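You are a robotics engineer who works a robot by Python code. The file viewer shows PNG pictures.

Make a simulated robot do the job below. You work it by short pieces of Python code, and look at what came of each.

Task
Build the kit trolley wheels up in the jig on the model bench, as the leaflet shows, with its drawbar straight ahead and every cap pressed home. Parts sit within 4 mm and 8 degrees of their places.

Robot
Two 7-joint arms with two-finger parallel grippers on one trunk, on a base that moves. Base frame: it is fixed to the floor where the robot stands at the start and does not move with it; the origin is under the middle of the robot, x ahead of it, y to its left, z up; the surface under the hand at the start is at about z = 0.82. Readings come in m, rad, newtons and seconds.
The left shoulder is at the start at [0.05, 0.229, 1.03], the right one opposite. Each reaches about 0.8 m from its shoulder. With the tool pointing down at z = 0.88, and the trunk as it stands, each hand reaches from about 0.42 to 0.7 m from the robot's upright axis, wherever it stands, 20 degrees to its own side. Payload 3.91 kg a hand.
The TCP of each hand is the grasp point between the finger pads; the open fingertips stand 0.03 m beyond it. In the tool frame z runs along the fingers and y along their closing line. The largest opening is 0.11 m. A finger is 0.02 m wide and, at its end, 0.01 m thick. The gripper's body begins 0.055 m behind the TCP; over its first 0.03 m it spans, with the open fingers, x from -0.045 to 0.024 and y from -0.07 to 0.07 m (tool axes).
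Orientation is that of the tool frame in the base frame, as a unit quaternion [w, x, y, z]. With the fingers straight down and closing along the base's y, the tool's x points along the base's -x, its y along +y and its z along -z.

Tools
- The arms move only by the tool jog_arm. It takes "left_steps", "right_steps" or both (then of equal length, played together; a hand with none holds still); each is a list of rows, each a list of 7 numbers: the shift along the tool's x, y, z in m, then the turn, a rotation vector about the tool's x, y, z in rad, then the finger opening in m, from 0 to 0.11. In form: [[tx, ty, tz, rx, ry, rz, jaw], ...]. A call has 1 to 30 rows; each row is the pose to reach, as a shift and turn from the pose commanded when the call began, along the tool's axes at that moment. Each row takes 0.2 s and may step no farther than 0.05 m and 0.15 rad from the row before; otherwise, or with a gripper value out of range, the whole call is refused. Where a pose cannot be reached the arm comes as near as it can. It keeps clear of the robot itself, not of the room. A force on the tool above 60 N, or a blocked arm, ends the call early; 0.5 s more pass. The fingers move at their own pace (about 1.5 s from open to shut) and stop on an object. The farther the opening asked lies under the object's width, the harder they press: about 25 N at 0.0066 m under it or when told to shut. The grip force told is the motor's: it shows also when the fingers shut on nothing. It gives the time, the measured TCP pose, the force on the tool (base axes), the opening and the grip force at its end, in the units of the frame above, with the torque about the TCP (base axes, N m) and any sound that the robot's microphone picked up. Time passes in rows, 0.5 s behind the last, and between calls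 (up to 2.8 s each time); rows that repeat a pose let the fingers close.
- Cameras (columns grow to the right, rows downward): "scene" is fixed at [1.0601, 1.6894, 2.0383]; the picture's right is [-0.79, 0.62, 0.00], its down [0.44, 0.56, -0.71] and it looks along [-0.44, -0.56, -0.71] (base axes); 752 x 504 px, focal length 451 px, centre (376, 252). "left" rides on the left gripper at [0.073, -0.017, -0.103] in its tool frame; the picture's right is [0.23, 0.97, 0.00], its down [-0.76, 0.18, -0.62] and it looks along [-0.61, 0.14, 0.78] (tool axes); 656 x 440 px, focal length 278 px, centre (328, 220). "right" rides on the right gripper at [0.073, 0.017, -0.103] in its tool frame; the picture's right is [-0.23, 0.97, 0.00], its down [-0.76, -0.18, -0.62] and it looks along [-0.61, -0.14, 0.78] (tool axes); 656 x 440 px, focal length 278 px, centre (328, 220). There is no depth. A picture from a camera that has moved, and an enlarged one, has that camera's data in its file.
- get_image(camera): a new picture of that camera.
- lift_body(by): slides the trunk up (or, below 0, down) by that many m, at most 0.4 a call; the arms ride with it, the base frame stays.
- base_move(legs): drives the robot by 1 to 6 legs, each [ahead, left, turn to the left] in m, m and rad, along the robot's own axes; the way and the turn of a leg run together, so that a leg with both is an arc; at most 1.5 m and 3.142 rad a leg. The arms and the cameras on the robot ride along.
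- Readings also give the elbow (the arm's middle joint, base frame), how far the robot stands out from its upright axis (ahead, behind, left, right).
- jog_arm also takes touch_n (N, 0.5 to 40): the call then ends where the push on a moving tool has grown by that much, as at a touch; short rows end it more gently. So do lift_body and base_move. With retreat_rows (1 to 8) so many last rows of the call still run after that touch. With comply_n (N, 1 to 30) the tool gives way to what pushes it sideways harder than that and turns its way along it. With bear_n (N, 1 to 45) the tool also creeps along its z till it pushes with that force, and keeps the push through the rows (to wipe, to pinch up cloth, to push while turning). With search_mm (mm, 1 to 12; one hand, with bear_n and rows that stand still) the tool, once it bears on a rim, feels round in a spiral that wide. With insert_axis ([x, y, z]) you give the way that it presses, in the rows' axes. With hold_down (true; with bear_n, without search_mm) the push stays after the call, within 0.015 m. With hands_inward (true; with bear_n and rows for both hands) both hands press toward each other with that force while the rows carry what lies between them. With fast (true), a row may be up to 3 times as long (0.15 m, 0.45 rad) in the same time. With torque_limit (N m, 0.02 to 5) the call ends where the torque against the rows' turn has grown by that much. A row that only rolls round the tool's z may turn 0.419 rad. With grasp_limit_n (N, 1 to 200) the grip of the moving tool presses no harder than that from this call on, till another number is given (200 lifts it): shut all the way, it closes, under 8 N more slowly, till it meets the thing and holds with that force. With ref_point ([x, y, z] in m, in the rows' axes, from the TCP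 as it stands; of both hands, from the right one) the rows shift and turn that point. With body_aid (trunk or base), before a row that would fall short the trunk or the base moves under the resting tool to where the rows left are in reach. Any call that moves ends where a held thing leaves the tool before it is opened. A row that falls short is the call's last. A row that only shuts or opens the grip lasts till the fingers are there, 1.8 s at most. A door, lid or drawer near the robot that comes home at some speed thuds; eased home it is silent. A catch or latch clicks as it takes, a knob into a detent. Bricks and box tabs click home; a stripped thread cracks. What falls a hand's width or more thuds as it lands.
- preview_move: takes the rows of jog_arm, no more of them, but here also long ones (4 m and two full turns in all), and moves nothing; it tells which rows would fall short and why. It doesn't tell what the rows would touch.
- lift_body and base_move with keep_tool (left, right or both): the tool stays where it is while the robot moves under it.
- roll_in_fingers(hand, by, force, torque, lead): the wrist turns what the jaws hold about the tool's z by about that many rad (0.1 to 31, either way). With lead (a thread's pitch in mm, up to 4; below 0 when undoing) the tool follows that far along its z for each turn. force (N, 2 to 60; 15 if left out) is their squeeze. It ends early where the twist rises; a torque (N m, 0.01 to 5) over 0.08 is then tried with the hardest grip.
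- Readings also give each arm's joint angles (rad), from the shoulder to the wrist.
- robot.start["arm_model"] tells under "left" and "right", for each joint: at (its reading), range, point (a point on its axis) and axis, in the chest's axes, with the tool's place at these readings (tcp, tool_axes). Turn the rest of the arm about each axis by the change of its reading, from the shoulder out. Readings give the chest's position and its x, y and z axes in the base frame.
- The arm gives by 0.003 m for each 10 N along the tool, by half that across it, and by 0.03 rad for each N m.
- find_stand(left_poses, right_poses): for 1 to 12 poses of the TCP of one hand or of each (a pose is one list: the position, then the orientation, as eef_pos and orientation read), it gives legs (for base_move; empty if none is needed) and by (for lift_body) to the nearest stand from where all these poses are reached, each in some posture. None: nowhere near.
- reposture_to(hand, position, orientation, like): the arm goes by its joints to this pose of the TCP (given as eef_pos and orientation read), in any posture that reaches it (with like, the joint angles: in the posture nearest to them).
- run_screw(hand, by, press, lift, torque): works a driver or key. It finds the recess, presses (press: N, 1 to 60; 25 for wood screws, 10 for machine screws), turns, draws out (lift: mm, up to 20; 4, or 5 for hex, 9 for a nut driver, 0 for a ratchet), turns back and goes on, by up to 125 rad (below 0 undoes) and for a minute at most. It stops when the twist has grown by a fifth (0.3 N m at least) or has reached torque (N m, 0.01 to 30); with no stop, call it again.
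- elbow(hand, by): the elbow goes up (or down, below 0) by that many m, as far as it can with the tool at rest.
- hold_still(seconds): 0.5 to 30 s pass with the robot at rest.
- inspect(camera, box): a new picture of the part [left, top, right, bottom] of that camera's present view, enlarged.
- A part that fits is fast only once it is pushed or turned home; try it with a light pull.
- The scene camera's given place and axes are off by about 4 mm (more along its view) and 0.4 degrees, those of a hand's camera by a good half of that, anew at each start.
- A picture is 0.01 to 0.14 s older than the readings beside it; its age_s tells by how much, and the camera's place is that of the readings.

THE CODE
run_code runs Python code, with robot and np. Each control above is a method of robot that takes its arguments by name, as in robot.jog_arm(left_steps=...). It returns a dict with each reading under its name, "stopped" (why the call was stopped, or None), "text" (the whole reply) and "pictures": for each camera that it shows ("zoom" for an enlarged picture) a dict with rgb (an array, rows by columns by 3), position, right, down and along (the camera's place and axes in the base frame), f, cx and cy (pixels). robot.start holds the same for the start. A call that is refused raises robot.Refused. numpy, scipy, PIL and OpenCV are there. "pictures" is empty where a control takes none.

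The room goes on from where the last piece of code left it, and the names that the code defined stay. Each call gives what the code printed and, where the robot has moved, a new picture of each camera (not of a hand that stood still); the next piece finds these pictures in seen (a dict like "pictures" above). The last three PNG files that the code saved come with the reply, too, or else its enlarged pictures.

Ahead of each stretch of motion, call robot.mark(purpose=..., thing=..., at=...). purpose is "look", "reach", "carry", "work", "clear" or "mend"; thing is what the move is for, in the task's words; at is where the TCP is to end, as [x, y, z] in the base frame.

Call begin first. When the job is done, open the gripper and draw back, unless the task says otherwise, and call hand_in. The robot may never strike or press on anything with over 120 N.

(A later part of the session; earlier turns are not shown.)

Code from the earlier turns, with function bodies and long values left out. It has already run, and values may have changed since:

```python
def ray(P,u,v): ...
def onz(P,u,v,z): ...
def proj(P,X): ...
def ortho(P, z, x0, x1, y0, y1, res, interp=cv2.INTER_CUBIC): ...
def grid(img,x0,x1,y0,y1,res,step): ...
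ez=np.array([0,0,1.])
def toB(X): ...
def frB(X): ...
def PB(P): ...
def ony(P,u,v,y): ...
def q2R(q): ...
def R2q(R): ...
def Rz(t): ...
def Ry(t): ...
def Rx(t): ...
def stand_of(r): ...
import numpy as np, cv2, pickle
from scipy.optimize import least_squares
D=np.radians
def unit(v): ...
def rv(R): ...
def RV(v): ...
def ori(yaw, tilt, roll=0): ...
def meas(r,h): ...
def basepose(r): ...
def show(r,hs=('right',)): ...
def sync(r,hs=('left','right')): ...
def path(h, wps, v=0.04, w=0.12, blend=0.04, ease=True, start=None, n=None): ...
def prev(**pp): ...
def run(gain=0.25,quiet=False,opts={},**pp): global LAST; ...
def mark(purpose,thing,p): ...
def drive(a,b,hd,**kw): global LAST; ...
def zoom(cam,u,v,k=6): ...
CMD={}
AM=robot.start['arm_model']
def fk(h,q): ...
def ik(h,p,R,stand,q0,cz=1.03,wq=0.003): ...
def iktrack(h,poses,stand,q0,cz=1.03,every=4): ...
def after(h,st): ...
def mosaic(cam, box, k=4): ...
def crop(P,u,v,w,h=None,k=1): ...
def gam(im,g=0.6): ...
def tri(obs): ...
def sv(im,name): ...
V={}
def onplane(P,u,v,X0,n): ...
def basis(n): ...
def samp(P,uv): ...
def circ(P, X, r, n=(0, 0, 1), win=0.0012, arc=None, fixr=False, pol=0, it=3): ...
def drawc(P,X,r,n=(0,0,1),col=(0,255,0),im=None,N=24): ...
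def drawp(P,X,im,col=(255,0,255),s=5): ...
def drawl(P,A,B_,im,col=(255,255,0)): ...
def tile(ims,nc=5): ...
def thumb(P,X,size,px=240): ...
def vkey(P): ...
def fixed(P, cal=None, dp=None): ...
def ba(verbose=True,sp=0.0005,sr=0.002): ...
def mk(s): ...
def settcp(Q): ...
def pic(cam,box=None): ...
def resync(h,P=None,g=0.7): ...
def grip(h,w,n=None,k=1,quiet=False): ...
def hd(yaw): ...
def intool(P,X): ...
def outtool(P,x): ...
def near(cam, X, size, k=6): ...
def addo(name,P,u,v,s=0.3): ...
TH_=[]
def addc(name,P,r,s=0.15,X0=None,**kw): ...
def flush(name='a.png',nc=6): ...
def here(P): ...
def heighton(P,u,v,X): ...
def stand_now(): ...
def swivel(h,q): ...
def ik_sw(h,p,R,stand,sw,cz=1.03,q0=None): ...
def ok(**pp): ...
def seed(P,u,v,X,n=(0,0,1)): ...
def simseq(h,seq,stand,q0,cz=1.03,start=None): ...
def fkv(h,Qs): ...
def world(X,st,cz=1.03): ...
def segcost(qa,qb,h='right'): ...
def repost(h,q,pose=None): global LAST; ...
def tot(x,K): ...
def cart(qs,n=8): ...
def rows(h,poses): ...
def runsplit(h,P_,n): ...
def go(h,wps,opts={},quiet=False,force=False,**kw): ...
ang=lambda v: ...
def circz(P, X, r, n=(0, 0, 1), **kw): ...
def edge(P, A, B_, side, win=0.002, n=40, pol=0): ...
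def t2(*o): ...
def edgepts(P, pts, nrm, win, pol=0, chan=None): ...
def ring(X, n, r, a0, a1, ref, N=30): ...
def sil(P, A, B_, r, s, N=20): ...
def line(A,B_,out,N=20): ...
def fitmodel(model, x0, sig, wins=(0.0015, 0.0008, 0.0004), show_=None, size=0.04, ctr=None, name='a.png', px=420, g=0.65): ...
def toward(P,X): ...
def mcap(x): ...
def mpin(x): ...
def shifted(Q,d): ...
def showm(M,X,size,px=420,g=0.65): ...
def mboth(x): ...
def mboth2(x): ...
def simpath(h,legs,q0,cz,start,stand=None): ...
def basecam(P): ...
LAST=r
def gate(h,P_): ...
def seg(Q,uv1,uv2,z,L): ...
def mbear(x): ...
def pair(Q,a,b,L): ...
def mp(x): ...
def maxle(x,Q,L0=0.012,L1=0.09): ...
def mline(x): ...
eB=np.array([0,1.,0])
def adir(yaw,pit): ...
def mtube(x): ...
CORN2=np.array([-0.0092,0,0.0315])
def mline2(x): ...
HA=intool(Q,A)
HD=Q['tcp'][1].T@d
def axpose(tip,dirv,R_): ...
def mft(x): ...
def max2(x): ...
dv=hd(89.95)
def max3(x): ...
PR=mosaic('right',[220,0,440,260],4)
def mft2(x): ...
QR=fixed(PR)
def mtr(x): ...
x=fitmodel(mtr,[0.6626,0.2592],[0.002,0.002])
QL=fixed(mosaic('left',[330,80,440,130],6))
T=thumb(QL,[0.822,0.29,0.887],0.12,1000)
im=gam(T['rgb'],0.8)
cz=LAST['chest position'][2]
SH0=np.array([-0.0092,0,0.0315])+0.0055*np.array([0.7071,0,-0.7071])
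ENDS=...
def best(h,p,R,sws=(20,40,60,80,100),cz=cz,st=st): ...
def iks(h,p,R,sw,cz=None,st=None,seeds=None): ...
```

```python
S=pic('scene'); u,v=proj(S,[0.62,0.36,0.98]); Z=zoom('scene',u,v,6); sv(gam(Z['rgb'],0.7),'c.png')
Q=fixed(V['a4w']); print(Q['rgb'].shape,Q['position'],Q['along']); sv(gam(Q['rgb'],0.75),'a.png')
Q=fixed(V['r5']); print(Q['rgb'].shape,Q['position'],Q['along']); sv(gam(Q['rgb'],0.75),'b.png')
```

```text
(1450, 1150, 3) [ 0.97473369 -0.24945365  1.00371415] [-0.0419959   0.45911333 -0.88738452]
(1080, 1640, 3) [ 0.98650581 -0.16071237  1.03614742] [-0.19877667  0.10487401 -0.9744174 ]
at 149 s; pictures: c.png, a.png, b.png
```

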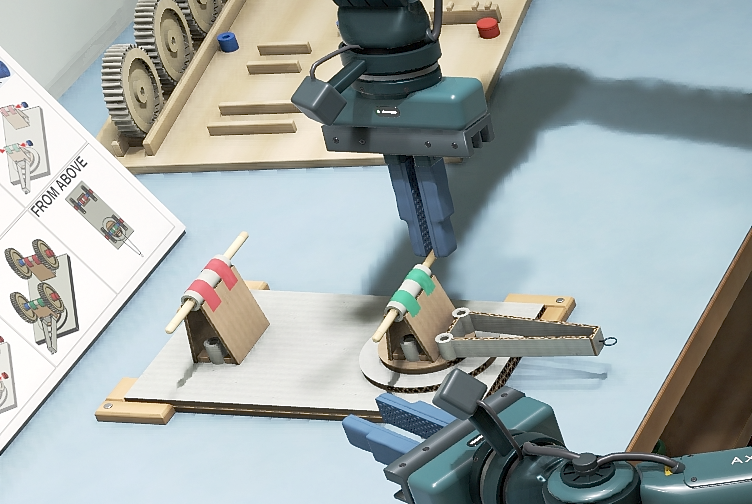

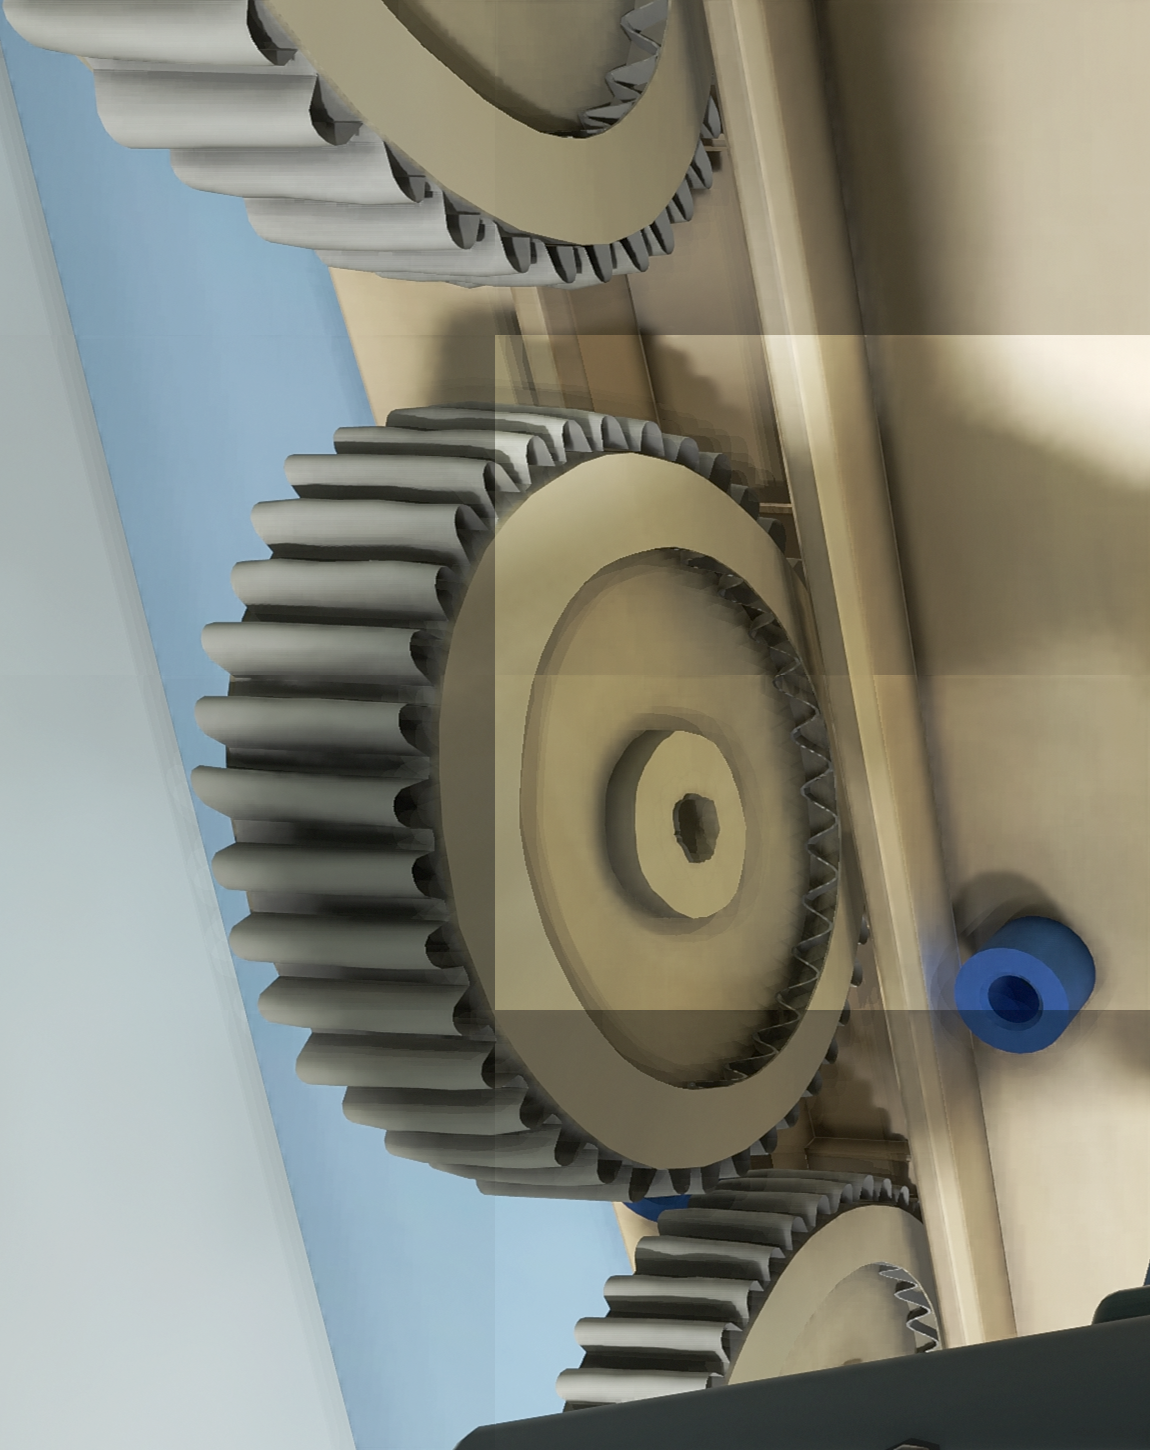

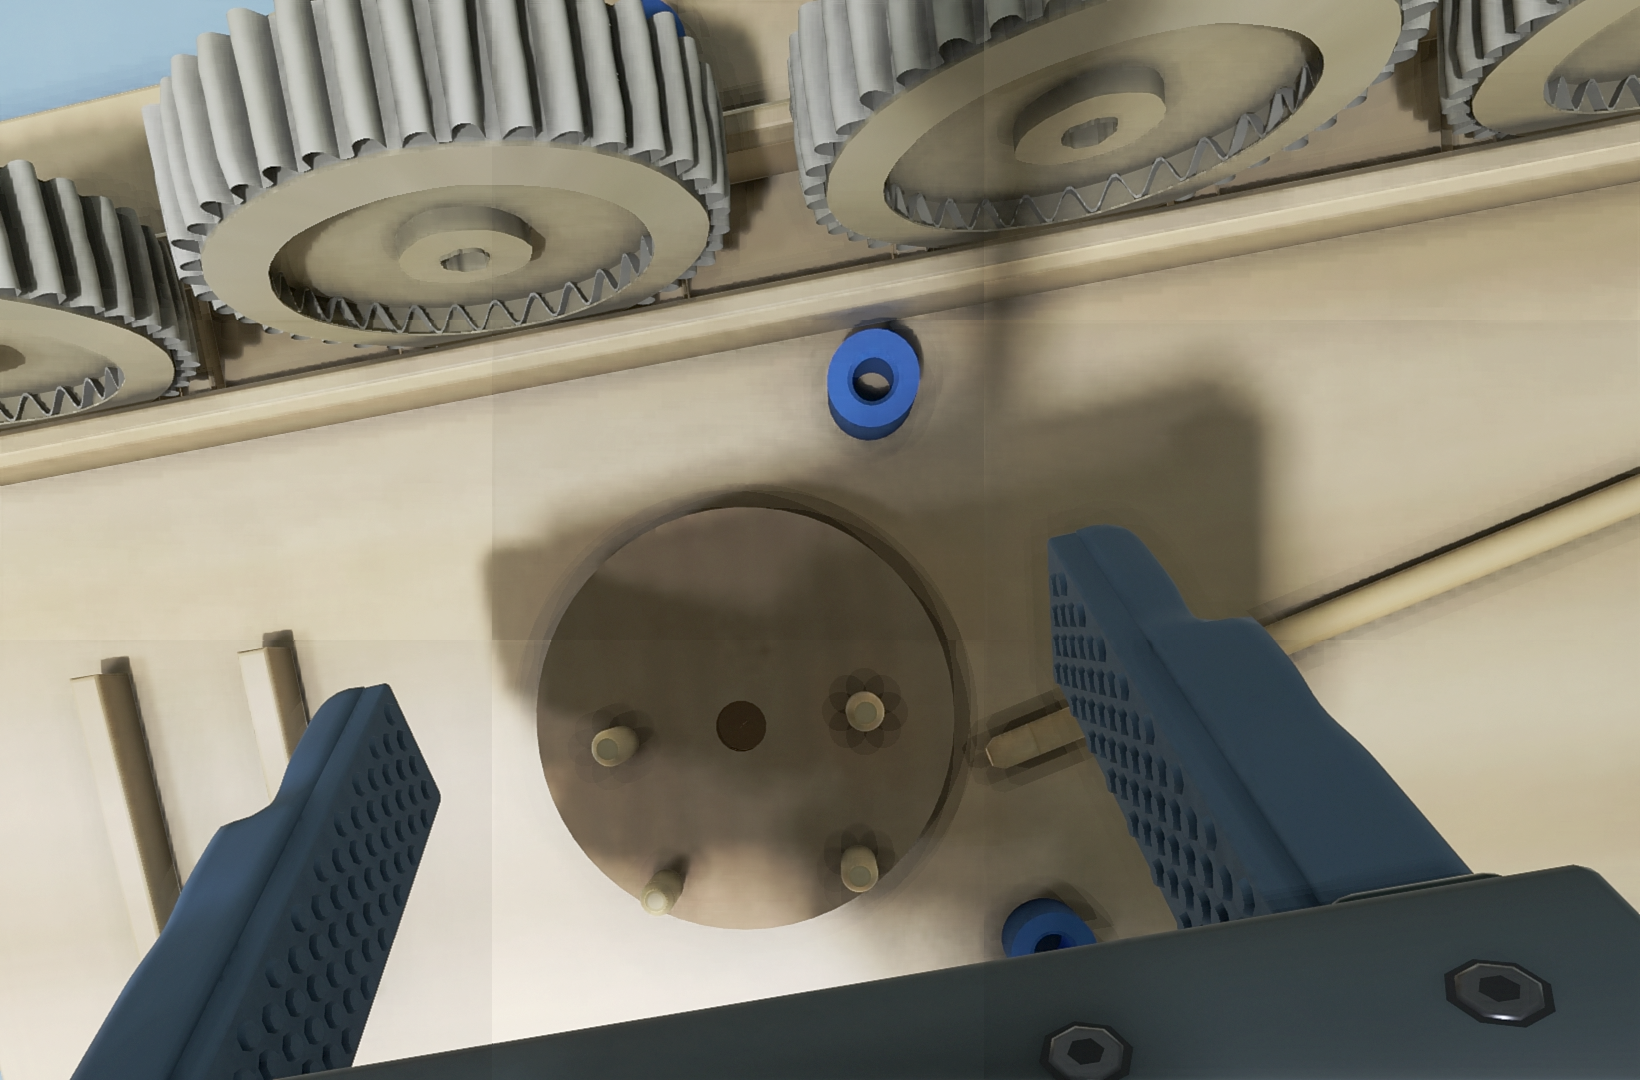

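```python
Q=fixed(V['r5']); NR_=hd(8.5); TR_=hd(98.5)
for nm,uv,z in (('rail foot L',(0,485),0.8268),('rail foot R',(1640,190),0.8268),('rail foot m',(700,357),0.8268),('rail top front',(700,333),0.842),('rail top back',(700,305),0.842),('B top',(873,378),0.840),('rear rail foot',(760,180),0.8268),('rear rail top f',(760,128),0.842),('rear rail top b',(760,103),0.842),('D edge',(683,25),0.835),('tray rear',(100,100),0.8268)):
    X=onz(Q,*uv,z); print(nm,np.round(X,4),'n %.4f t %.4f'%(X@NR_,X@TR_))
Q=fixed(V['a4w'])
for nm,uv,z in (('D arc',(660,1220),0.84),('D arc2',(625,1204),0.84),('D arc3',(688,1200),0.835),('B',(1013,1000),0.84),('rail foot',(950,880),0.8268),('rail top f',(905,880),0.842),('rail top b',(865,880),0.842),('tray rear',(620,1220),0.8268)):
    X=onz(Q,*uv,z); print(nm,np.round(X,4),'n %.4f t %.4f'%(X@NR_,X@TR_))
WH=[np.array(x) for x in ((1.0298,-0.020,0.8654),(1.0418,-0.1065,0.8672),(1.0549,-0.1925,0.8671),(1.0688,-0.2789,0.8663))]
print([(round(w@NR_,4),round(w@TR_,4)) for w in WH])
FLIP=[[1.2,1.2,-1,1.6,0.8,-1.1,q7] for q7 in (-2,0,2)]
TS=48
def shs(t): return np.array([-0.0092,0,0.0315])+0.0055*np.array([np.sin(D(t)),0,-np.cos(D(t))])
for nm,X,ys_ in (('A',[0.9347,-0.2005,0.8333],(-30,-15,0)),('B',[1.031,-0.1657,0.8333],(0,8.5)),('C',[0.9758,-0.3248,0.8333],(-45,-30,-15)),('D',[1.092,-0.138,0.8333],(-35,-25))):
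    for yaw in ys_:
        R=ori(yaw,TS); p=np.array(X)-R@shs(TS)
        print(nm,yaw,' | '.join('sw%d e%.3f m%.2f %s %s'%(s,e,m,np.round(q,2),np.round(el,2)) for s in (-70,-100) for q,e,el,m in [iks('right',p,R,s,seeds=[[1.2,1.2,-1,1.2,0.8,-1.1,-2]])]))
for nm,X in ENDS.items():
    for rho in (0,20):
        R=Ry(-D(rho))@ori(-90,-(90-TS)); p=X-R@shs(TS)
        print(nm,rho,' | '.join('sw%d e%.3f m%.2f %s'%(s,e,m,np.round(q,2)) for s in (-70,-100) for q,e,el,m in [iks('right',p,R,s,seeds=[[1.2,1.2,-1,1.6,1.2,-1.0,0]])]))
```

```text
rail foot L [1.0179 0.0005 0.8268] n 1.0068 t -0.1499
rail foot R [ 1.0595 -0.2857  0.8268] n 1.0057 t -0.4391
rail foot m [ 1.038  -0.1355  0.8268] n 1.0066 t -0.2875
rail top front [ 1.0379 -0.1374  0.842 ] n 1.0062 t -0.2893
rail top back [ 1.0421 -0.1373  0.842 ] n 1.0104 t -0.2899
B top [ 1.031  -0.1656  0.84  ] n 0.9952 t -0.3162
rear rail foot [ 1.0659 -0.1458  0.8268] n 1.0327 t -0.3017
rear rail top f [ 1.0676 -0.1468  0.842 ] n 1.0341 t -0.3029
rear rail top b [ 1.0711 -0.1467  0.842 ] n 1.0376 t -0.3034
D edge [ 1.0859 -0.1336  0.835 ] n 1.0542 t -0.2927
tray rear [ 1.0831 -0.0274  0.8268] n 1.0672 t -0.1871
D arc [ 1.0804 -0.121   0.84  ] n 1.0507 t -0.2793
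D arc2 [ 1.0852 -0.1227  0.84  ] n 1.0552 t -0.2817
D arc3 [ 1.0791 -0.1215  0.835 ] n 1.0493 t -0.2797
B [ 1.0306 -0.1663  0.84  ] n 0.9947 t -0.3168
rail foot [ 1.044  -0.1757  0.8268] n 1.0066 t -0.3281
rail top f [ 1.0437 -0.181   0.842 ] n 1.0054 t -0.3332
rail top b [ 1.0486 -0.1799  0.842 ] n 1.0105 t -0.3330
tray rear [ 1.0952 -0.1092  0.8268] n 1.0671 t -0.2699
[(np.float64(1.0155), np.float64(-0.172)), (np.float64(1.0146), np.float64(-0.2593)), (np.float64(1.0149), np.float64(-0.3463)), (np.float64(1.0158), np.float64(-0.4338))]
A -30 sw-70 e0.000 m0.33 [ 2.4   2.11 -2.23  1.68  0.42 -1.36 -1.94] [ 0.55 -0.28  0.95] | sw-100 e0.000 m0.65 [ 1.6   1.92 -1.86  1.68  0.66 -1.16 -1.59] [ 0.57 -0.3   1.06]
A -15 sw-70 e0.000 m0.37 [ 2.29  2.19 -2.1   1.71  0.55 -1.14 -2.22] [ 0.52 -0.3   0.95] | sw-100 e0.000 m0.53 [ 1.59  2.03 -1.85  1.71  0.69 -0.91 -1.84] [ 0.54 -0.32  1.06]
A 0 sw-70 e0.000 m0.31 [ 2.22  2.25 -2.01  1.68  0.78 -0.95 -2.58] [ 0.5  -0.31  0.95] | sw-100 e0.000 m0.45 [ 1.59  2.11 -1.85  1.68  0.87 -0.66 -2.21] [ 0.52 -0.33  1.06]
B 0 sw-70 e0.000 m0.21 [ 2.59  1.97 -2.36  1.25  0.83 -0.87 -2.64] [ 0.59 -0.26  0.97] | sw-100 e0.000 m0.59 [ 1.74  1.78 -1.98  1.25  1.05 -0.62 -2.38] [ 0.6  -0.27  1.05]
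B 8.5 sw-70 e0.000 m0.08 [ 2.54  1.97 -2.3   1.21  1.03 -0.81 -2.92] [ 0.58 -0.26  0.97] | sw-100 e0.000 m0.27 [ 1.74  1.81 -1.97  1.21  1.31 -0.53 -2.73] [ 0.59 -0.27  1.05]
C -45 sw-70 e0.000 m0.38 [ 2.44  2.01 -2.19  1.23  0.44 -1.24 -1.98] [ 0.57 -0.27  0.97] | sw-100 e0.000 m0.63 [ 1.7   1.87 -1.93  1.23  0.76 -1.07 -1.71] [ 0.58 -0.29  1.05]
C -30 sw-70 e0.000 m0.46 [ 2.3   2.1  -2.04  1.3   0.57 -1.06 -2.25] [ 0.54 -0.29  0.97] | sw-100 e0.000 m0.59 [ 1.65  1.98 -1.89  1.3   0.81 -0.85 -1.94] [ 0.55 -0.31  1.05]
C -15 sw-70 e0.000 m0.39 [ 2.22  2.16 -1.95  1.29  0.81 -0.89 -2.61] [ 0.52 -0.31  0.97] | sw-100 e0.000 m0.51 [ 1.64  2.05 -1.87  1.29  1.02 -0.63 -2.33] [ 0.53 -0.32  1.05]
D -35 sw-70 e0.000 m0.57 [ 0.93  1.16 -0.68  0.61  0.46 -1.07 -2.02] [ 0.67 -0.12  1.  ] | sw-100 e0.000 m0.57 [ 1.31  1.23 -1.53  0.61  0.89 -0.97 -1.88] [ 0.68 -0.12  1.04]
D -25 sw-70 e0.000 m0.73 [ 0.67  1.23 -0.43  0.77  0.53 -1.   -2.17] [ 0.66 -0.15  0.99] | sw-100 e0.000 m0.73 [ 1.23  1.35 -1.46  0.77  0.91 -0.87 -1.98] [ 0.67 -0.16  1.04]
FR 0 sw-70 e0.000 m0.35 [ 0.04  1.23  0.06  2.17  1.38 -1.12 -0.06] | sw-100 e0.000 m0.02 [ 2.45  1.55 -2.55  2.17  1.54 -0.75 -0.01]
FR 20 sw-70 e0.000 m0.17 [ 0.    1.2   0.04  2.34  0.95 -1.14  0.01] | sw-100 e0.000 m0.02 [ 2.4   1.54 -2.55  2.34  0.95 -0.81  0.29]
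RR 0 sw-70 e0.000 m0.86 [ 0.6   1.24 -0.4   1.52  1.66 -1.15 -0.58] | sw-100 e0.000 m0.41 [ 2.    1.37 -2.15  1.52  2.12 -0.8  -0.72]
RR 20 sw-70 e0.000 m0.75 [ 0.31  1.24 -0.16  1.76  1.3  -0.99 -0.51] | sw-100 e0.000 m0.17 [ 2.23  1.44 -2.4   1.76  1.57 -0.59 -0.44]
FL 0 sw-70 e0.000 m0.62 [ 0.92  1.04 -0.82  1.9   1.25 -1.09  0.1 ] | sw-100 e0.000 m0.62 [ 1.81  1.13 -1.94  1.9   1.48 -0.67  0.21]
FL 20 sw-70 e0.000 m0.46 [ 0.89  1.01 -0.85  2.05  0.84 -1.17  0.17] | sw-100 e0.000 m0.46 [ 1.78  1.09 -1.93  2.05  0.91 -0.82  0.51]
RL 0 sw-70 e0.000 m0.93 [ 1.14  0.98 -0.94  1.25  1.59 -1.08 -0.5 ] | sw-100 e0.000 m0.72 [ 1.7   1.03 -1.85  1.25  2.08 -0.78 -0.6 ]
RL 20 sw-70 e0.000 m1.01 [ 1.    1.02 -0.86  1.51  1.18 -0.97 -0.38] | sw-100 e0.000 m0.69 [ 1.71  1.1  -1.87  1.51  1.47 -0.61 -0.25]
at 149 s; pictures: none, as the robot has not moved
```

```python
SPA=np.array([0.9347,-0.2005,0.8268]); TS=48
def spgrip(X,yaw,t=TS,up=0.0015,fwd=0.0):
    R=ori(yaw,t); return np.array([X[0],X[1],0.8268+up])+fwd*hd(yaw)-R@CORN2,R
pA,RA=spgrip(SPA,-35); hA=pA+[0,0,0.06]-0.015*hd(-35)
here(PR); p0,R0_=CMD['right']
pup=p0+[0,0.004-0.015,0.05]
q0=np.array(LAST['right_joint angles']); q1,e,el=ik('right',pup,R0_,stand_now(),q0,cz)
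q2,e,el,m=iks('right',hA,RA,-90,seeds=[[1.6,1.9,-1.8,1.6,0.6,-1.2,-1.6]]); print(np.round(q1,2),np.round(q2,2),el,m)
for t in np.linspace(0,1,11):
    q=q1+(q2-q1)*t; p,R,pts=fk('right',q); st=stand_now(); P=world(p,st,cz); Rw=Rz(D(st[2]))@R
    print(np.round(P,3),'tip',np.round(P+0.03*Rw[:,2],3),'cam',np.round(P+Rw@[0.073,0.017,-0.103],3),'elbow',np.round(world(pts[3],st,cz),3))
```

```text
[ 1.33  1.16 -1.    1.93 -1.56  1.73  0.13] [ 1.68  1.93 -1.72  1.75  0.69 -1.41 -1.66] [ 0.56585737 -0.29815232  1.05549392] 0.5935119453886559
[0.662 0.217 0.967] tip [0.662 0.223 0.938] cam [0.679 0.268 1.083] elbow [ 0.681 -0.102  1.046]
[0.642 0.244 0.98 ] tip [0.636 0.257 0.954] cam [0.676 0.267 1.101] elbow [ 0.677 -0.124  1.054]
[0.638 0.268 1.012] tip [0.628 0.288 0.992] cam [0.688 0.256 1.128] elbow [ 0.671 -0.146  1.061]
[0.661 0.283 1.056] tip [0.651 0.309 1.044] cam [0.718 0.232 1.157] elbow [ 0.663 -0.168  1.066]
[0.713 0.281 1.099] tip [0.709 0.311 1.095] cam [0.761 0.193 1.177] elbow [ 0.654 -0.189  1.069]
[0.787 0.253 1.127] tip [0.792 0.282 1.129] cam [0.807 0.141 1.184] elbow [ 0.643 -0.21   1.071]
[0.869 0.195 1.13 ] tip [0.885 0.22  1.135] cam [0.847 0.078 1.176] elbow [ 0.63  -0.23   1.071]
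[0.936 0.109 1.104] tip [0.961 0.126 1.106] cam [0.875 0.009 1.154] elbow [ 0.616 -0.249  1.07 ]
[0.971 0.007 1.05 ] tip [1.    0.013 1.046] cam [ 0.889 -0.059  1.122] elbow [ 0.601 -0.267  1.067]
[ 0.962 -0.096  0.982] tip [ 0.989 -0.1    0.97 ] cam [ 0.889 -0.123  1.083] elbow [ 0.584 -0.283  1.062]
[ 0.908 -0.182  0.916] tip [ 0.927 -0.195  0.896] cam [ 0.876 -0.18   1.039] elbow [ 0.566 -0.298  1.055]
at 149 s; pictures: none, as the robot has not moved
```

```python
here(PR); p0,R0_=CMD['right']
mark('work','front axle',p0+0.0042*dv)
r=run(gain=0,right=[(p0+0.002*dv,R0_,0.0),(p0+0.0042*dv,R0_,0.0)],quiet=True)
mark('clear','front axle',p0+[0,-0.01,0.05])
r=grip('right',0.026,15)
PR=mosaic('right',[220,40,440,260],4); V['ax2r4']=PR
qm=q1+(q2-q1)*np.array([0.6,0.6,0.6,0.3,0.35,0.40,0.35]); p,R,pts=fk('right',qm); pm=world(p,st,cz); Rm=Rz(D(st[2]))@R
p0=CMD['right'][0]
P_=path('right',[(p0+[0,-0.008,0.04],None),(pm,Rm)],v=0.04,w=0.13,blend=0.025)
print(np.round(pm,3),np.round(Rm[:,2],2),np.round(qm,2),len(P_),ok(right=P_),gate('right',P_))
print(np.round([p+0.03*R[:,2] for p,R,j in P_],3))
PL=mosaic('left',[400,120,540,200],5); sv(tile([PL['rgb'],PR['rgb']],2),'a.png')
```

```text
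t=150.0 stopped: None
  right p [0.6606 0.2321 0.9166] dcmd [-1.9  0.  -0.3] [ 0.22 -0.13  0.02] F [-0.4  0.4  0.7] T [0.   0.   0.01] w 0.0262 g 0.1
    elbow [ 0.679 -0.099  1.033] q [ 1.24  1.15 -1.05  1.92 -1.65  1.61  0.12] chest z 1.0685
   right joints allow a turn about the tool's z of: [2.793, -2.967]
  model right rows 13 elbow min b -0.230 min z 1.03 margin 0.33 err 0.0000 [ 1.12  1.63 -1.03  1.88 -0.72  0.46 -0.54]
[0.758 0.227 1.058] [ 0.03  0.97 -0.24] [ 1.54  1.62 -1.43  1.88 -0.77  0.47 -0.5 ] 13 True True
[[0.662 0.236 0.899]
 [0.664 0.232 0.921]
 [0.671 0.233 0.938]
 [0.68  0.237 0.949]
 [0.69  0.24  0.961]
 [0.699 0.243 0.973]
 [0.709 0.246 0.985]
 [0.719 0.249 0.998]
 [0.728 0.251 1.011]
 [0.738 0.253 1.024]
 [0.748 0.255 1.037]
 [0.756 0.256 1.047]
 [0.759 0.257 1.051]]
at 150 s; pictures: scene, right, a.png
```

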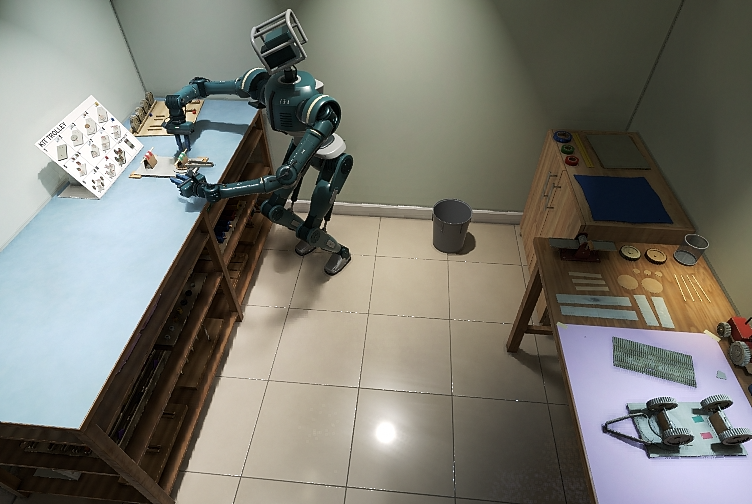

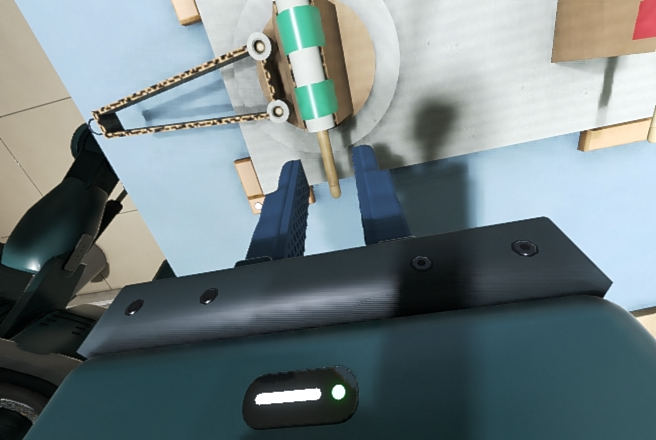

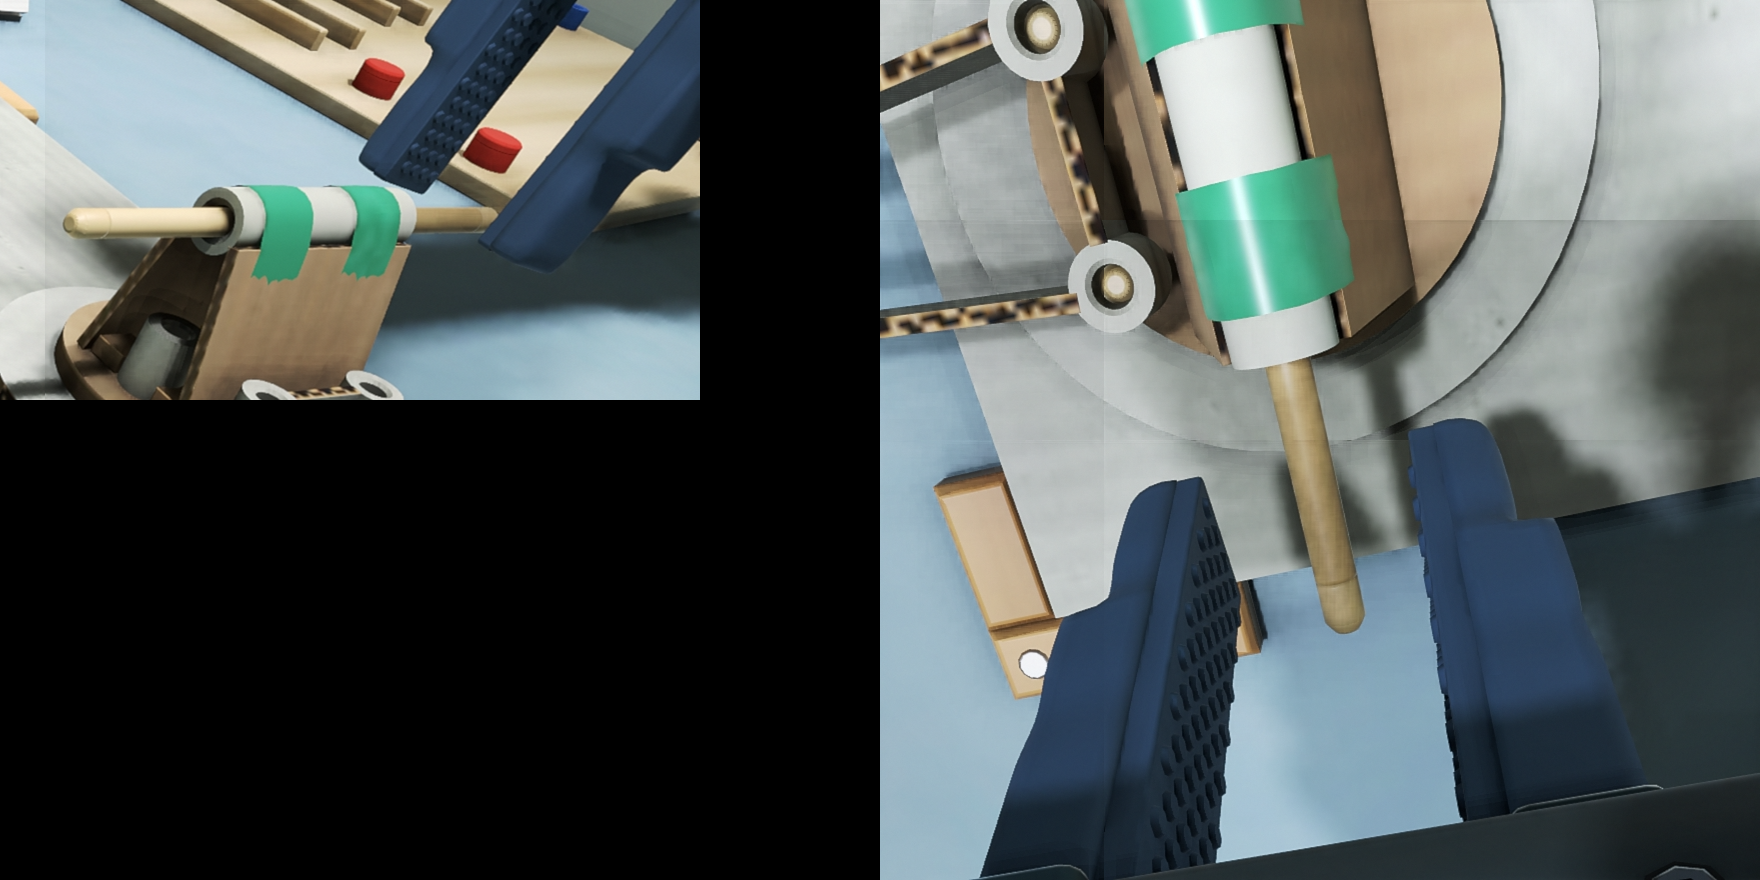

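```python
mark('reach','blue spacer',pA)
r=run(gain=0,right=P_)
qa=np.array(LAST['right_joint angles']); cz=LAST['chest position'][2]
q2,e,el,m=iks('right',hA,RA,-82,seeds=[[1.3,1.8,-1.3,1.6,0.6,-1.2,-1.6]]); print(np.round(q2,2),el)
q2b,e,el=ik('right',hA,RA,stand_now(),np.r_[qa[:4],q2[4:]],cz); print(np.round(q2b,2),el)
def jl(qa,qb,n=9):
    o=[]
    for t in np.linspace(0,1,n):
        q=qa+(qb-qa)*t; p,R,pts=fk('right',q); st=stand_now(); P=world(p,st,cz); Rw=Rz(D(st[2]))@R
        o.append(np.r_[P+0.03*Rw[:,2],world(pts[3],st,cz)])
    return np.array(o)
print(np.round(jl(qa,q2b),3))
```

```text
t=153.1 stopped: None
  right p [0.7595 0.2287 1.0592] dcmd [1.3 1.3 0.8] [-0.05 -0.15  0.2 ] F [-0.4 -0.1  0.3] T [-0.04  0.07 -0.03] w 0.0262 g 0.1
    elbow [ 0.626 -0.226  1.082] q [ 1.04  1.63 -0.95  1.86 -0.7   0.47 -0.56] chest z 1.0685
   right joints allow a turn about the tool's z of: [5.061, -2.443]
[ 1.97  1.95 -1.89  1.75  0.61 -1.48 -1.75] [ 0.56427295 -0.29580695  1.02475139]
[ 1.03  1.94 -1.31  1.75  0.84 -1.25 -1.49] [ 0.57090364 -0.28864151  1.12111073]
[[ 0.763  0.255  1.053  0.63  -0.23   1.08 ]
 [ 0.809  0.242  1.073  0.624 -0.238  1.085]
 [ 0.864  0.212  1.081  0.618 -0.246  1.09 ]
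 [ 0.918  0.165  1.074  0.611 -0.254  1.095]
 [ 0.963  0.103  1.051  0.603 -0.261  1.101]
 [ 0.99   0.029  1.017  0.596 -0.269  1.106]
 [ 0.994 -0.049  0.975  0.588 -0.276  1.111]
 [ 0.972 -0.126  0.933  0.58  -0.282  1.116]
 [ 0.927 -0.195  0.896  0.571 -0.289  1.121]]
at 153 s; pictures: scene, right
```

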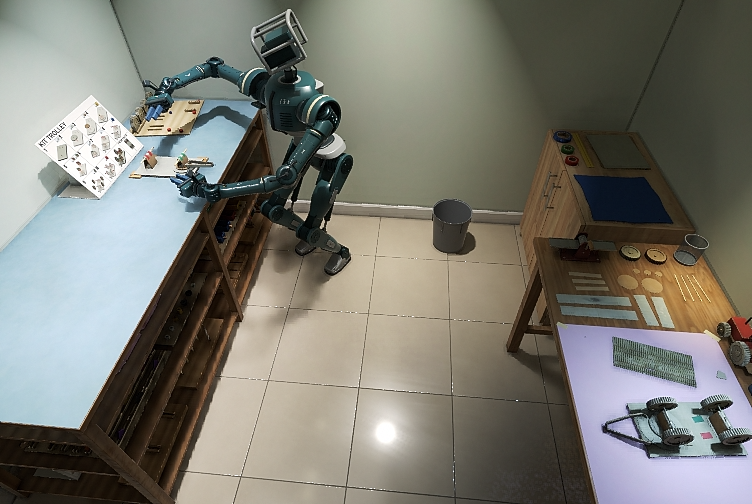

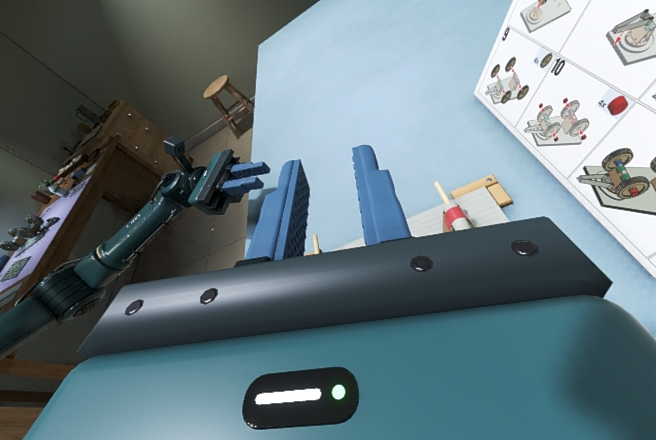

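```python
Lf=mosaic('right',[470,0,656,240],5); V['leaf9']=Lf
r=repost('right',q2b,(hA,RA))
PR=mosaic('right',[240,60,420,260],4); V['sA1']=PR
sv(Lf,'a.png'); sv(PR,'b.png')
```

```text
t=156.0 stopped: None
  right p [ 0.9063 -0.1829  0.9158] dcmd [-2.  -0.9 -0.4] [-0.05 -0.04 -0.07] F [ 0.3 -0.2  0.1] T [-0.01  0.02 -0.03] w 0.0262 g 0.1
    elbow [ 0.57  -0.287  1.122] q [ 1.04  1.94 -1.32  1.74  0.84 -1.24 -1.49] chest z 1.0705
at 156 s; pictures: scene, right, a.png, b.png
```

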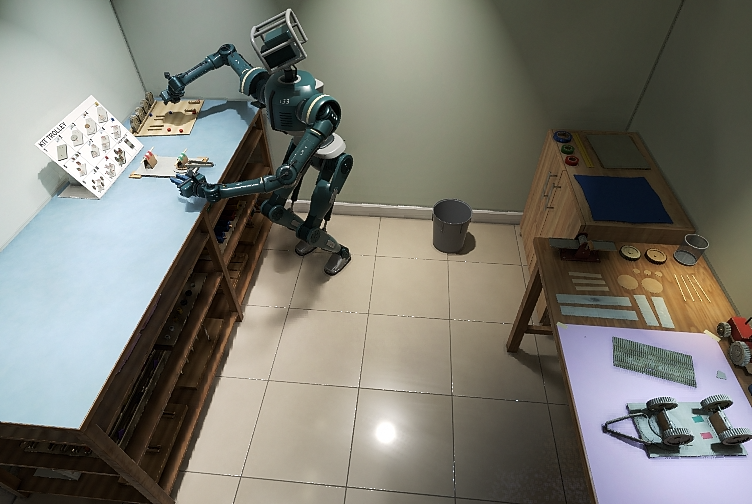

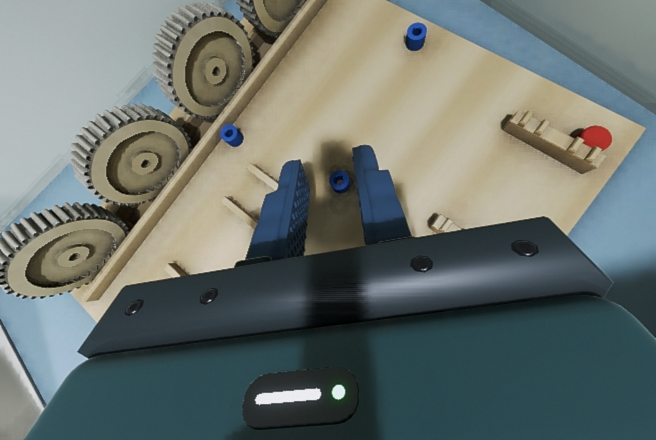

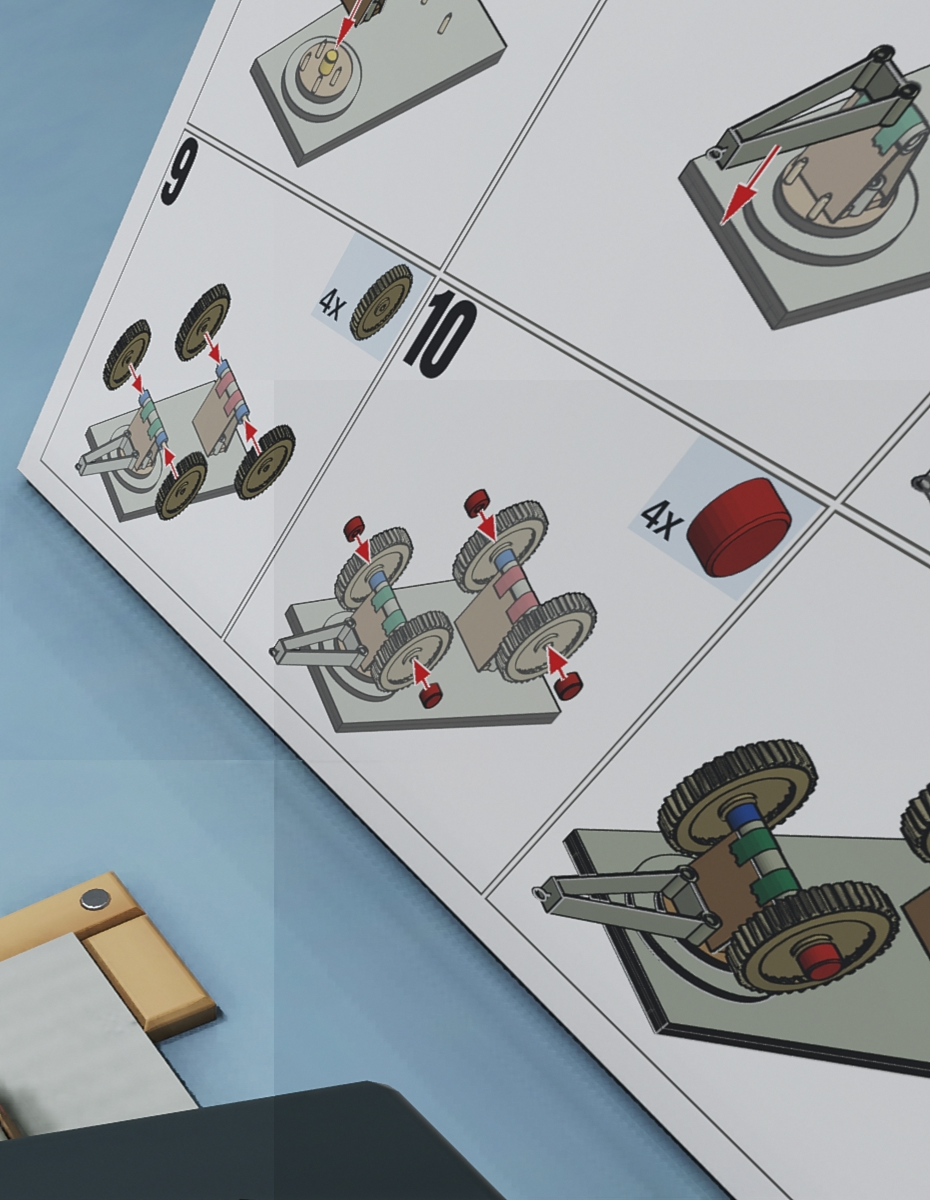

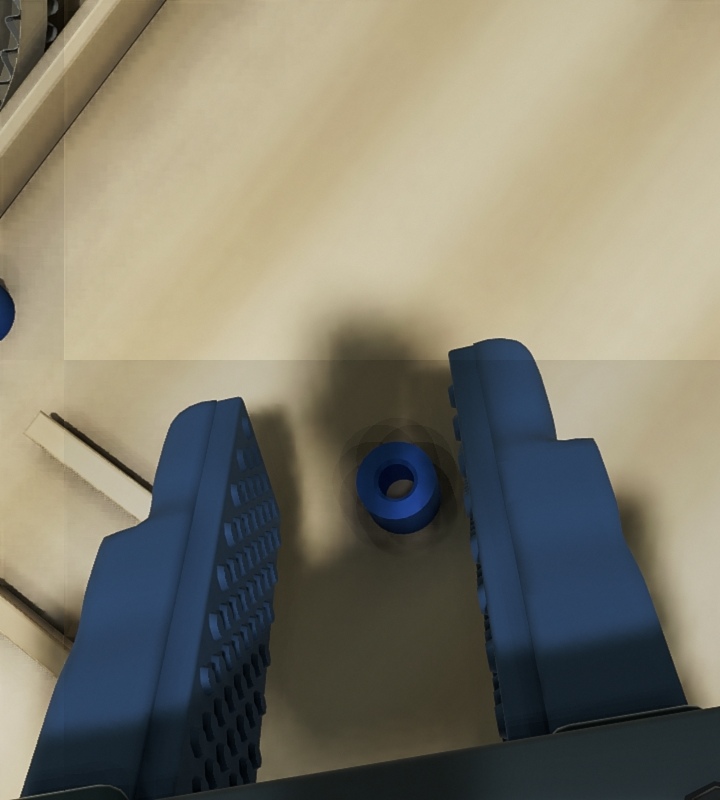

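```python
V['rackA']=mosaic('right',[0,0,330,330],4); V['trayC']=mosaic('right',[380,0,656,200],4)
BC={'chan':(-1,-0.3,1),'pol':-1}
def mspt(Q,X,zt=0.8398):
    C=np.array([X[0],X[1],zt]); w=toward(Q,C)
    return [(Q,ring(C,ez,0.0075,100,260,w,24),BC),(Q,ring(C-0.013*ez,ez,0.0075,-70,70,w,24),BC),(Q,ring(C,ez,0.0043,0,350,w,24),{})]
def fitsp(Q,X,show=True):
    x=fitmodel(lambda x:mspt(Q,x),X[:2],[0.003,0.003],wins=(0.0025,0.001,0.0004))
    if show: showm(mspt(Q,x),[x[0],x[1],0.835],0.03,400)
    return np.r_[x,0.8268]
TH_.clear(); Q=here(PR); print(Q['tcp'][0])
XA=fitsp(Q,SPA); SPB=fitsp(fixed(V['rackA']),np.array([1.031,-0.1657])); SPC=fitsp(fixed(V['trayC']),np.array([0.9758,-0.3248])); flush('b.png')
sv(gam(V['rackA']['rgb'],0.8),'a.png')
```

```text
[ 0.90867805 -0.18309257  0.9159917 ]
  fit [ 0.9362 -0.2012] sd*1e3 [0.05 0.05] res [0.08 0.32 0.14]
  fit [ 1.033  -0.1658] sd*1e3 [0.06 0.06] res [0.35 0.07 0.2 ]
  fit [ 0.9773 -0.3249] sd*1e3 [0.07 0.05] res [0.13 0.23 0.18]
at 156 s; pictures: b.png, a.png
```

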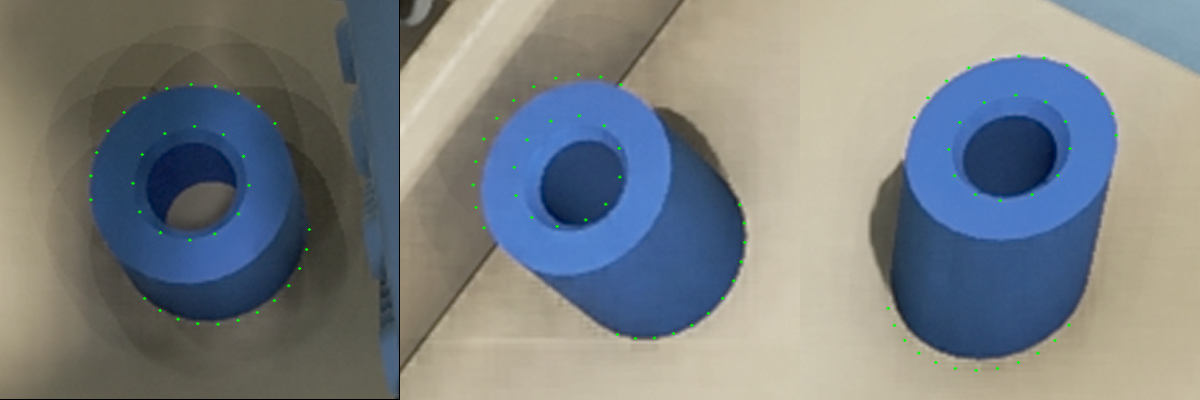

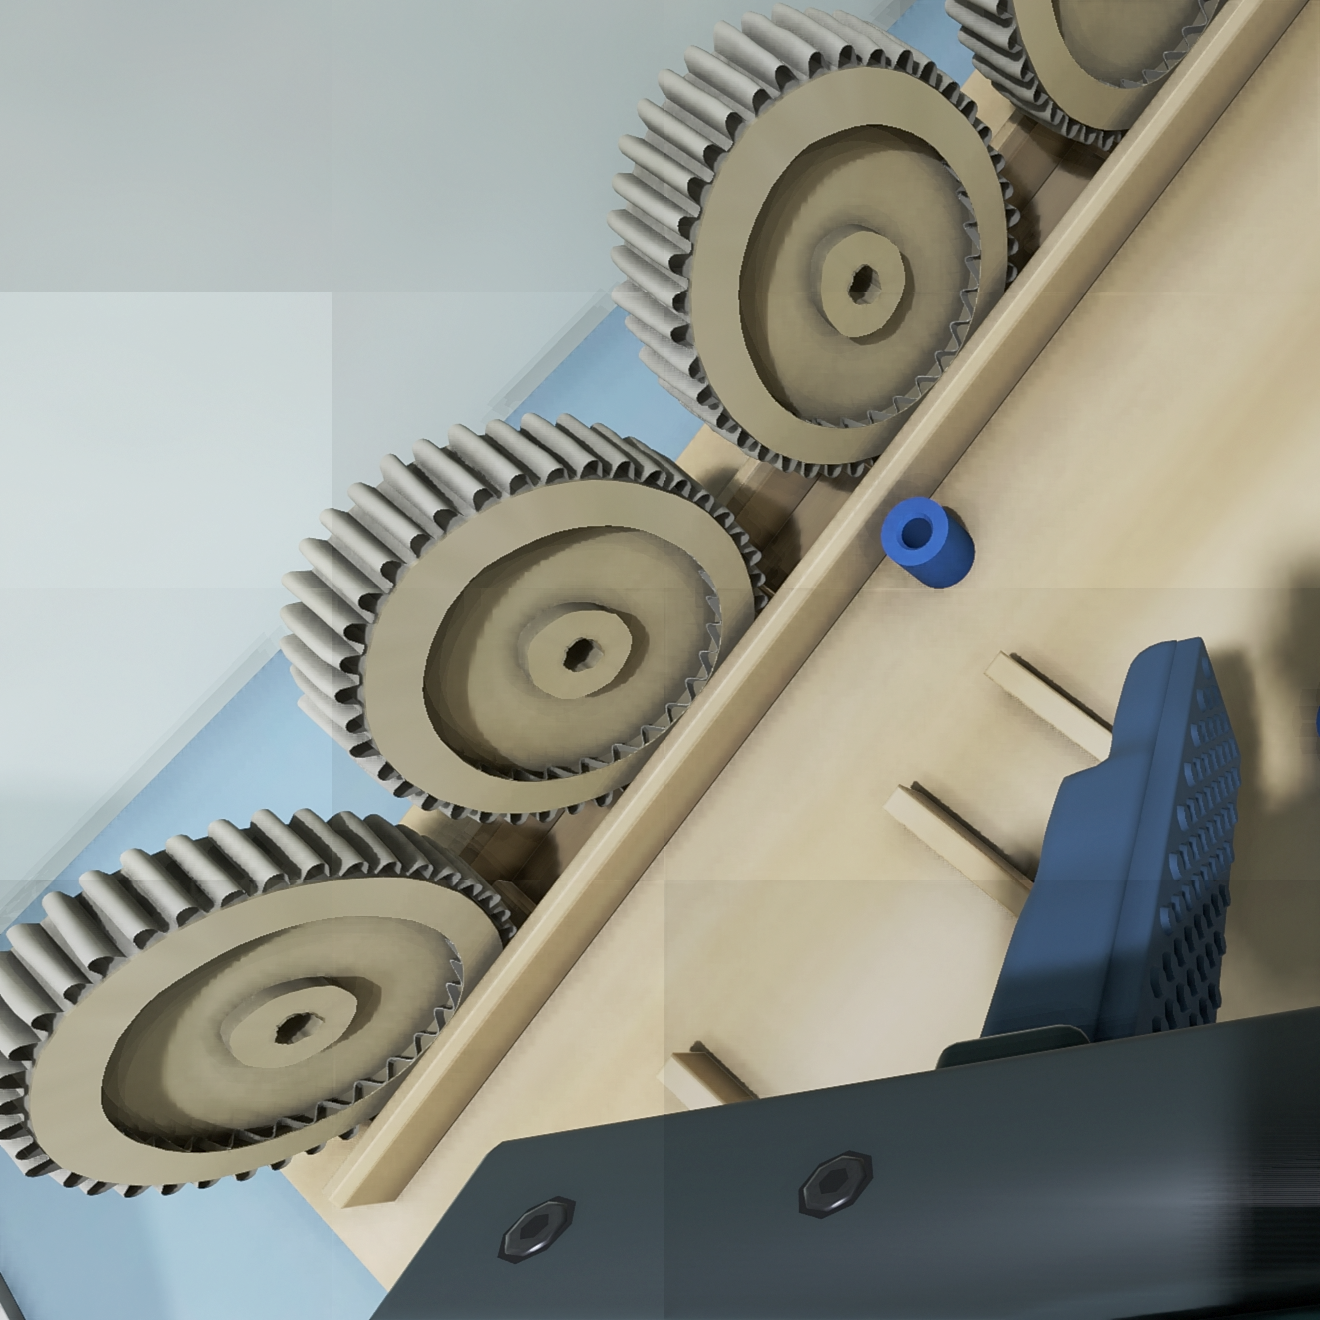

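```python
LS=0.012
def mspt(Q,X,zb=0.8268,L=None):
    L=L or LS; C=np.array([X[0],X[1],zb+L]); w=toward(Q,C)
    return [(Q,ring(C,ez,0.0075,100,260,w,24),BC),(Q,ring(C-L*ez,ez,0.0075,-70,70,w,24),BC),(Q,ring(C,ez,0.0043,0,350,w,24),{})]
for nm,X in (('rackA',SPB),('trayC',SPC)):
    Q2=fixed(V[nm]); fitmodel(lambda x:mspt(Q2,x,L=x[2]),[X[0],X[1],0.012],[0.003,0.003,0.002],wins=(0.0015,0.001,0.0004))
XA=fitsp(Q,XA,False)
pA,RA=spgrip(XA,-35)
r=go('right',[(pA+[0,0,0.015],RA,0.026),(pA,RA,0.024)],v=0.025,blend=0.01)
PR=mosaic('right',[260,100,400,240],5); V['sA2']=PR; Q=fixed(PR); TH_.clear()
x=fitmodel(lambda x:mspt(Q,x,zb=x[2]),XA,[0.003,0.003,0.002],wins=(0.002,0.001,0.0004)); showm(mspt(Q,x,zb=x[2]),x+[0,0,0.006],0.05,600); flush()
cn=outtool(Q,CORN2); print('corner',cn,'rel spacer fwd %.4f lat %.4f up %.4f'%((cn-x)@hd(-35),(cn-x)@hd(55),(cn-x)[2]))
```

```text
fit [ 1.0331 -0.1658  0.0119] sd*1e3 [0.06 0.04 0.1 ] res [0.05 0.07 0.14]
  fit [ 0.9778 -0.3259  0.0117] sd*1e3 [0.05 0.05 0.08] res [0.04 0.04 0.12]
  fit [ 0.9365 -0.2012] sd*1e3 [0.04 0.04] res [0.08 0.04 0.11]
t=157.3 stopped: None
  right p [ 0.9221 -0.1907  0.8562] dcmd [-0.3  0.7 -0. ] [ 0.15 -0.12 -0.33] F [0.2 0.4 0.6] T [ 0.01 -0.04  0.  ] w 0.0236 g 0.0
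    elbow [ 0.586 -0.274  1.108] q [ 1.    1.86 -1.44  1.64  0.78 -1.12 -1.38] chest z 1.068
   right joints allow a turn about the tool's z of: [4.538, -1.745]
  fit [ 0.9357 -0.2007  0.8269] sd*1e3 [0.15 0.06 0.45] res [0.03 0.03 0.09]
corner [ 0.93632833 -0.20052361  0.82843875] rel spacer fwd 0.0004 lat 0.0005 up 0.0016
at 157 s; pictures: scene, right, left, a.png
```

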